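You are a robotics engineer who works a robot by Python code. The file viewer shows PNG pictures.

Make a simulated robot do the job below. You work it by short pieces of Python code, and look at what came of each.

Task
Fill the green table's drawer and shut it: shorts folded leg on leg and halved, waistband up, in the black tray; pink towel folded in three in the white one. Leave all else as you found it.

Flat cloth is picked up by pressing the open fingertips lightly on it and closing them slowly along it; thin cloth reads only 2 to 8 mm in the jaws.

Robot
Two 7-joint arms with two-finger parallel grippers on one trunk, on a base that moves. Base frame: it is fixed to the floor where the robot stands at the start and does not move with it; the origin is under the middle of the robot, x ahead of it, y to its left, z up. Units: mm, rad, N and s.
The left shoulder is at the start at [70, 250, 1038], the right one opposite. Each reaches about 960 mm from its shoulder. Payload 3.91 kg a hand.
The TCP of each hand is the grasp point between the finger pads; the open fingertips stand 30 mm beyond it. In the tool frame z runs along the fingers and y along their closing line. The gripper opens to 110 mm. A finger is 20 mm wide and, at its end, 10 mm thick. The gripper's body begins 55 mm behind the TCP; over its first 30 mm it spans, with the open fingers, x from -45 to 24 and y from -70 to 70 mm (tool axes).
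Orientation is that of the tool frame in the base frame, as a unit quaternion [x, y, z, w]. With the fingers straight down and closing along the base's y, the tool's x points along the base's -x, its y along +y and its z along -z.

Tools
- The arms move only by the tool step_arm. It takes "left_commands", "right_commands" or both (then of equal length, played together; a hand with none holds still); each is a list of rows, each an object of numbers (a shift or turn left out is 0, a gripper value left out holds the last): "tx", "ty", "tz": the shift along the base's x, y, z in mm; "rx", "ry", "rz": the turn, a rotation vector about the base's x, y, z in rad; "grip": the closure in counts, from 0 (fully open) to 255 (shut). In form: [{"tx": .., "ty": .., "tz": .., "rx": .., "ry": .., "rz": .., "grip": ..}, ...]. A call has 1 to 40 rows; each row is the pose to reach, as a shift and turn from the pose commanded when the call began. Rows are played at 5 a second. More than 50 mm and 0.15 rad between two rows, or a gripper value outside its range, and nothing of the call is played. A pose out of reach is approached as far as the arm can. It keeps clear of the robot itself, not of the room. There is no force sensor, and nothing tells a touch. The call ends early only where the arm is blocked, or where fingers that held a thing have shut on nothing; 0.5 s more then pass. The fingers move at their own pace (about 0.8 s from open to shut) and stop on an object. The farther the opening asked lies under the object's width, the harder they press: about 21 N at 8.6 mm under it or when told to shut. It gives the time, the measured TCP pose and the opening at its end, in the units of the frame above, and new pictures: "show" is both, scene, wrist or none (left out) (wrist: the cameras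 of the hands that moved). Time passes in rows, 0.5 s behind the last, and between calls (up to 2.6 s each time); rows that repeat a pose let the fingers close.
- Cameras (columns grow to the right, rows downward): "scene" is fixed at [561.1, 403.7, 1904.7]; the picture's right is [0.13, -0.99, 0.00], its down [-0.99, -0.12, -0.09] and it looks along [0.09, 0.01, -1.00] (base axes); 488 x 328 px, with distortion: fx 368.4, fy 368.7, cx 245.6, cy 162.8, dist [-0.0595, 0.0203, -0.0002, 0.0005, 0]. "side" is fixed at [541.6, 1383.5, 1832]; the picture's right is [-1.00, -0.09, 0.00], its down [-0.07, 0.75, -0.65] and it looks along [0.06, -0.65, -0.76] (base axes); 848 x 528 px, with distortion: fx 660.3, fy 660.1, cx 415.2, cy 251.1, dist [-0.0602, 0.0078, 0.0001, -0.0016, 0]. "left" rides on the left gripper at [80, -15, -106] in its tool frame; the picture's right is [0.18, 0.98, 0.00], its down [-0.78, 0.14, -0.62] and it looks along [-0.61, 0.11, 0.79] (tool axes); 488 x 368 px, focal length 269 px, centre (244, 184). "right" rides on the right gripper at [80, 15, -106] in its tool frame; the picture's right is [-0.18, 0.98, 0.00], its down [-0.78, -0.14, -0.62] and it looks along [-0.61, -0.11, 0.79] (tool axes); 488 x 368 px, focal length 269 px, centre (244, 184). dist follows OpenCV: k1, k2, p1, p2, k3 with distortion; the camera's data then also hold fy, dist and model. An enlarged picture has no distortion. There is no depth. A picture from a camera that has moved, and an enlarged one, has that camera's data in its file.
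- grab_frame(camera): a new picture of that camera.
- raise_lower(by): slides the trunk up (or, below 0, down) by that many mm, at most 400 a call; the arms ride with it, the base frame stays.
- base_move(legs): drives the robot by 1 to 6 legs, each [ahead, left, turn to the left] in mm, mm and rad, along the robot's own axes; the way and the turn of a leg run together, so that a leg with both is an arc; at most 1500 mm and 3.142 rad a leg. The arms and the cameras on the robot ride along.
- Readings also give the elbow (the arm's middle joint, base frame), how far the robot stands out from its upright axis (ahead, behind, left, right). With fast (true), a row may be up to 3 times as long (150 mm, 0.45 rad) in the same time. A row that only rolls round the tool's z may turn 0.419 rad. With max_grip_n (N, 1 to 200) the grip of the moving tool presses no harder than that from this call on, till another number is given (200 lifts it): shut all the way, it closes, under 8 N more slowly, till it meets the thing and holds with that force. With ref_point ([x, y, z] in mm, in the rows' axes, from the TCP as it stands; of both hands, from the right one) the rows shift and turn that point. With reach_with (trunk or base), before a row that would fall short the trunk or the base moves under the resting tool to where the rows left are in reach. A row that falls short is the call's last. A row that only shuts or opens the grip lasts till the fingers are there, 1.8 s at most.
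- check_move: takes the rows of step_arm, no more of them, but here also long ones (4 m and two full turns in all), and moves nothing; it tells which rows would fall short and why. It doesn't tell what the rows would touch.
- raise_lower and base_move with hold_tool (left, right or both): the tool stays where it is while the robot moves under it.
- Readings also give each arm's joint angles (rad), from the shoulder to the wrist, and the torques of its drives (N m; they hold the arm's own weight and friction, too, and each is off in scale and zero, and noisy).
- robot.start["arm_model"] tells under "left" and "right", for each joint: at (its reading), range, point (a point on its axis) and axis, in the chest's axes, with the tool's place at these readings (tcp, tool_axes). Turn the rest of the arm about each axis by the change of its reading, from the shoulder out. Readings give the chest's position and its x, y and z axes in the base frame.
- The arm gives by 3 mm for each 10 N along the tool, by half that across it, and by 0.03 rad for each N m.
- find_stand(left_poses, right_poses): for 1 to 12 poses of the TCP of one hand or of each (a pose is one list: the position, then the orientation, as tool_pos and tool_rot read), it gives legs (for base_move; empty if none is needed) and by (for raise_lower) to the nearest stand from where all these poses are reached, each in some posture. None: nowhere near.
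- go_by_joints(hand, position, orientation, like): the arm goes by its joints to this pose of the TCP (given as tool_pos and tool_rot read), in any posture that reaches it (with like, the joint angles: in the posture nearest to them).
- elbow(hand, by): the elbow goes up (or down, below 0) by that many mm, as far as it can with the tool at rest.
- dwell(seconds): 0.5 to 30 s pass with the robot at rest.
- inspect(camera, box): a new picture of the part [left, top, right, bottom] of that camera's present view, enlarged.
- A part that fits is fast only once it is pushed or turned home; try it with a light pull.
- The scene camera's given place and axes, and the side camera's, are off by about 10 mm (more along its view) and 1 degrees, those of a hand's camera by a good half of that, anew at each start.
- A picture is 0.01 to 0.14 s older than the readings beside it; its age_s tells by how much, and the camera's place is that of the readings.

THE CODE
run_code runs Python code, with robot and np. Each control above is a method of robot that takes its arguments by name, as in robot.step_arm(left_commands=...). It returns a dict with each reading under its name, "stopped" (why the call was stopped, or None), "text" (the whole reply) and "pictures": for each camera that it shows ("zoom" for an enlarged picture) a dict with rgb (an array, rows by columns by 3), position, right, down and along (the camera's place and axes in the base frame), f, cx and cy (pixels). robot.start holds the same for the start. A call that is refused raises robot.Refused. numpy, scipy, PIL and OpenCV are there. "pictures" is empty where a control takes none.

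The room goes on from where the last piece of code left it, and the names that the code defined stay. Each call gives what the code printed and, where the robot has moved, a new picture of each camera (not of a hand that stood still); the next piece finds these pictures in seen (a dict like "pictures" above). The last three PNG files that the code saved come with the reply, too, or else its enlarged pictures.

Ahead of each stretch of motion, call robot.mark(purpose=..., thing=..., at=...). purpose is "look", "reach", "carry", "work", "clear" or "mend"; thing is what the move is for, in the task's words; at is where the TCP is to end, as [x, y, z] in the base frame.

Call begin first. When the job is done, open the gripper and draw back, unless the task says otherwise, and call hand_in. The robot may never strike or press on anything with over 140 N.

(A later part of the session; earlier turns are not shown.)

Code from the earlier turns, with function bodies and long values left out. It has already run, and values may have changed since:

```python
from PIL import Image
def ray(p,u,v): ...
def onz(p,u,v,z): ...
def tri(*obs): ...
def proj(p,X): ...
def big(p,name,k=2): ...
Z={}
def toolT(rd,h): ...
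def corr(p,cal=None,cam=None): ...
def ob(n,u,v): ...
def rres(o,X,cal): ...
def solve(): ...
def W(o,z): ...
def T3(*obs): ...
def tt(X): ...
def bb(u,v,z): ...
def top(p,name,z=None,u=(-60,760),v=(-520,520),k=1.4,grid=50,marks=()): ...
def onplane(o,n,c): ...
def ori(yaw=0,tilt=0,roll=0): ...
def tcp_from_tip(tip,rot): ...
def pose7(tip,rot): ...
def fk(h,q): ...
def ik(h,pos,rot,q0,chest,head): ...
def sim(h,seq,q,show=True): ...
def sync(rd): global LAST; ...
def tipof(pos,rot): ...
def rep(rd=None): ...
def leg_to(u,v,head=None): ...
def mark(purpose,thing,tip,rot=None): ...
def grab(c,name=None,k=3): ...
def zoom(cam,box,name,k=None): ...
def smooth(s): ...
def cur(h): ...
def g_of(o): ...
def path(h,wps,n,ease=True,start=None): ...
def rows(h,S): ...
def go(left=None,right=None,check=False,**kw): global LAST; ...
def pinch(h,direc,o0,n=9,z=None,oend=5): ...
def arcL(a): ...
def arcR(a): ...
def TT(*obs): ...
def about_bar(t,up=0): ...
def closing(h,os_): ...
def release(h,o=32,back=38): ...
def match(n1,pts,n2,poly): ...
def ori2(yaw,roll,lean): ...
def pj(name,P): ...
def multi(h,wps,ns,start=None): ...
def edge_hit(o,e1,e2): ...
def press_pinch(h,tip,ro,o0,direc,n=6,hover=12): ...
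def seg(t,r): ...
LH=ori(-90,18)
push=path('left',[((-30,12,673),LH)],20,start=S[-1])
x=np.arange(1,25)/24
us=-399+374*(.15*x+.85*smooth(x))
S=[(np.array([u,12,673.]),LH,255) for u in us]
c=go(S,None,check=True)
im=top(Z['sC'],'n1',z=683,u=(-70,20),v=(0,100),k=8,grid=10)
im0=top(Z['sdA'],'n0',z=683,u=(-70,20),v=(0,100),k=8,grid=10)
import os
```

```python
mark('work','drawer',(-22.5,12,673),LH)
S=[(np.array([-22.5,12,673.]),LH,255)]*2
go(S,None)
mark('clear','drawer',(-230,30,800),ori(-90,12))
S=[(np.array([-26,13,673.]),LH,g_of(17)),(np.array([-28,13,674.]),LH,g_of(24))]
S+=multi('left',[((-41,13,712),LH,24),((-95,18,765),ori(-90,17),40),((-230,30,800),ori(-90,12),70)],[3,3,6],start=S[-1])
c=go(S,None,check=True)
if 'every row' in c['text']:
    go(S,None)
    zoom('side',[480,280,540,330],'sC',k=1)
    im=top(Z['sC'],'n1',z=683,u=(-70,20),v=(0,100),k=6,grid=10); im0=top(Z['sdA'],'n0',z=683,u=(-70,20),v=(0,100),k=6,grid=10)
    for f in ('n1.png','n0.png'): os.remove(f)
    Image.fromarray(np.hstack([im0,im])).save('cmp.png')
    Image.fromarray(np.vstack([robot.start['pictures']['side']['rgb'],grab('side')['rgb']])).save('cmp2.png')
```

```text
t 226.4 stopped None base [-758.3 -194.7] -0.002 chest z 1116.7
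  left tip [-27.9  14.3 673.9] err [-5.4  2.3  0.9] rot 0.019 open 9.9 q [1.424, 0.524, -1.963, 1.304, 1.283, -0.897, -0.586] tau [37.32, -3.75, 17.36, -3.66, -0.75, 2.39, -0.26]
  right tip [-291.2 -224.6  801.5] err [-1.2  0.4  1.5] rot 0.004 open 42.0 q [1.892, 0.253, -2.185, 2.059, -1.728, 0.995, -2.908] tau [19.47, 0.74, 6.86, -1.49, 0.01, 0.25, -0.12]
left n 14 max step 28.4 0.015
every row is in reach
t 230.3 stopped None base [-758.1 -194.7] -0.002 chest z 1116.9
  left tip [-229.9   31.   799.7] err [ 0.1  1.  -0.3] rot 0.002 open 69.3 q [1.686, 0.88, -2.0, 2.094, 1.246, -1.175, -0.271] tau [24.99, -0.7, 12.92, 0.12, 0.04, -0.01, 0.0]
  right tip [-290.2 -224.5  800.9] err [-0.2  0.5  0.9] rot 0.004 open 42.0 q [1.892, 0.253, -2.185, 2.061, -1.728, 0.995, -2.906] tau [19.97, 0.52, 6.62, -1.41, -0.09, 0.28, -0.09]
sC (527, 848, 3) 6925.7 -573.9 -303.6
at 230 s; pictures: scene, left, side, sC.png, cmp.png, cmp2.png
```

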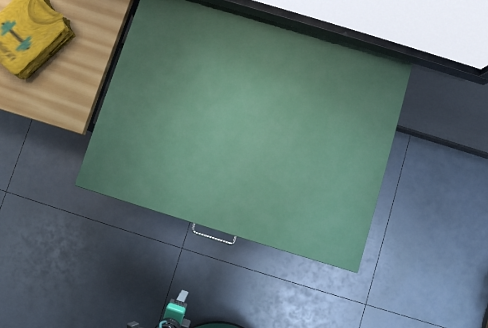

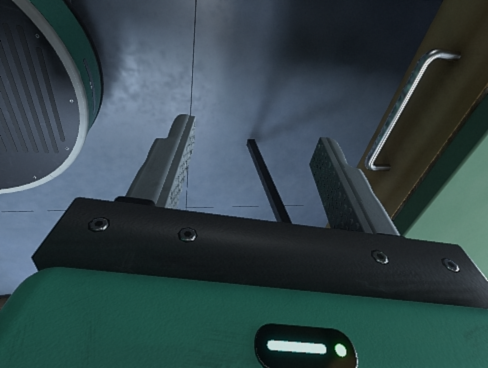

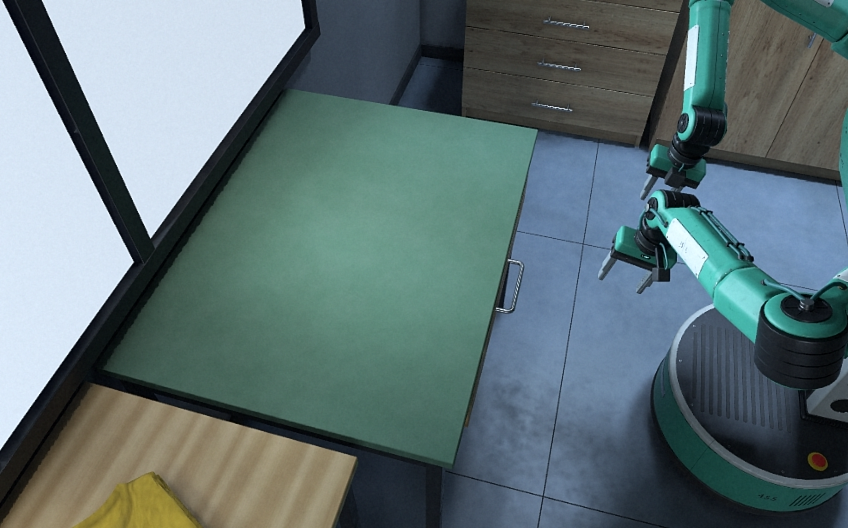

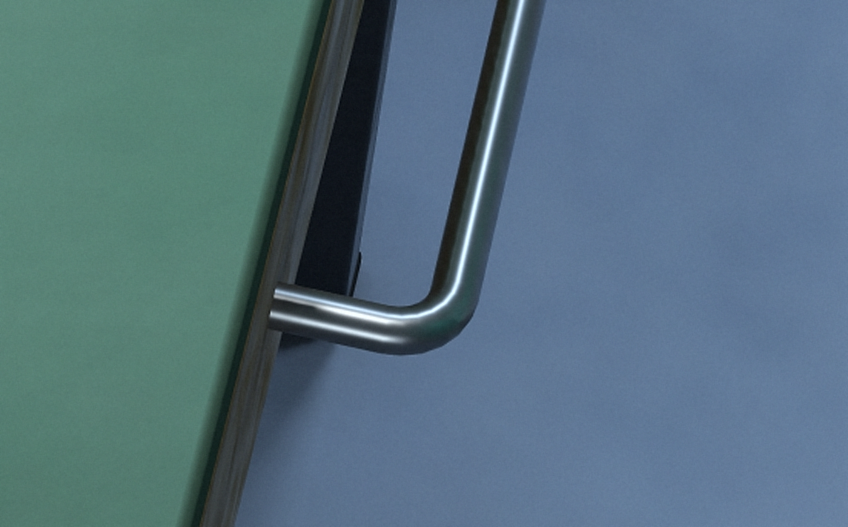

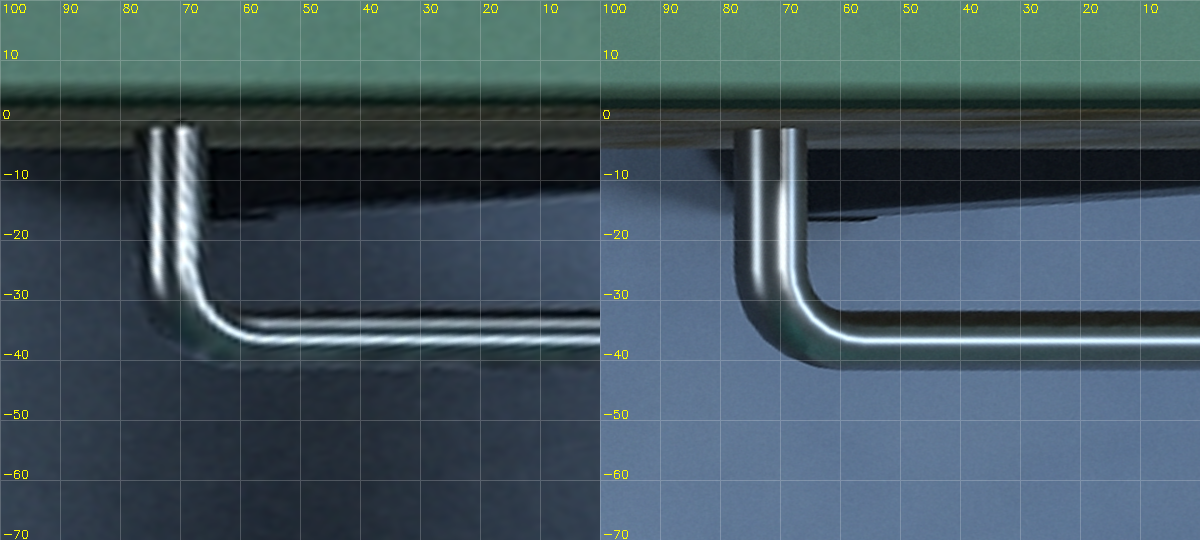

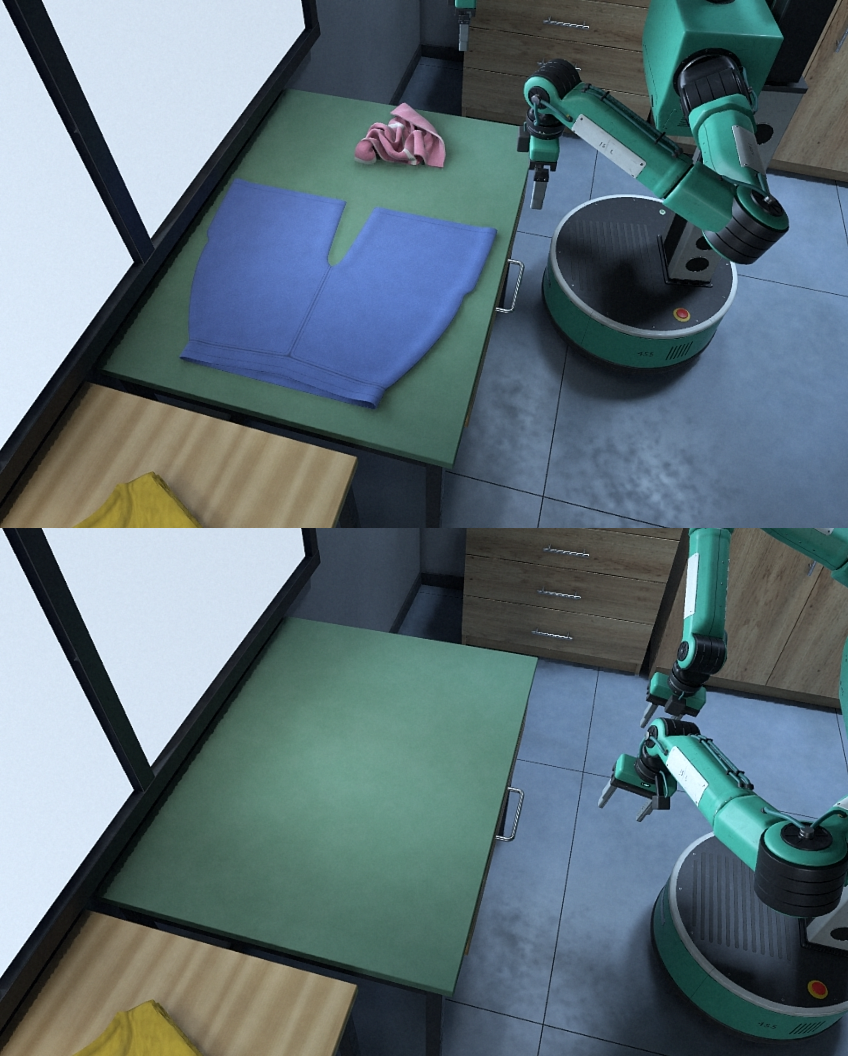

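Request:
hand_in()

```text
Handed in.
```

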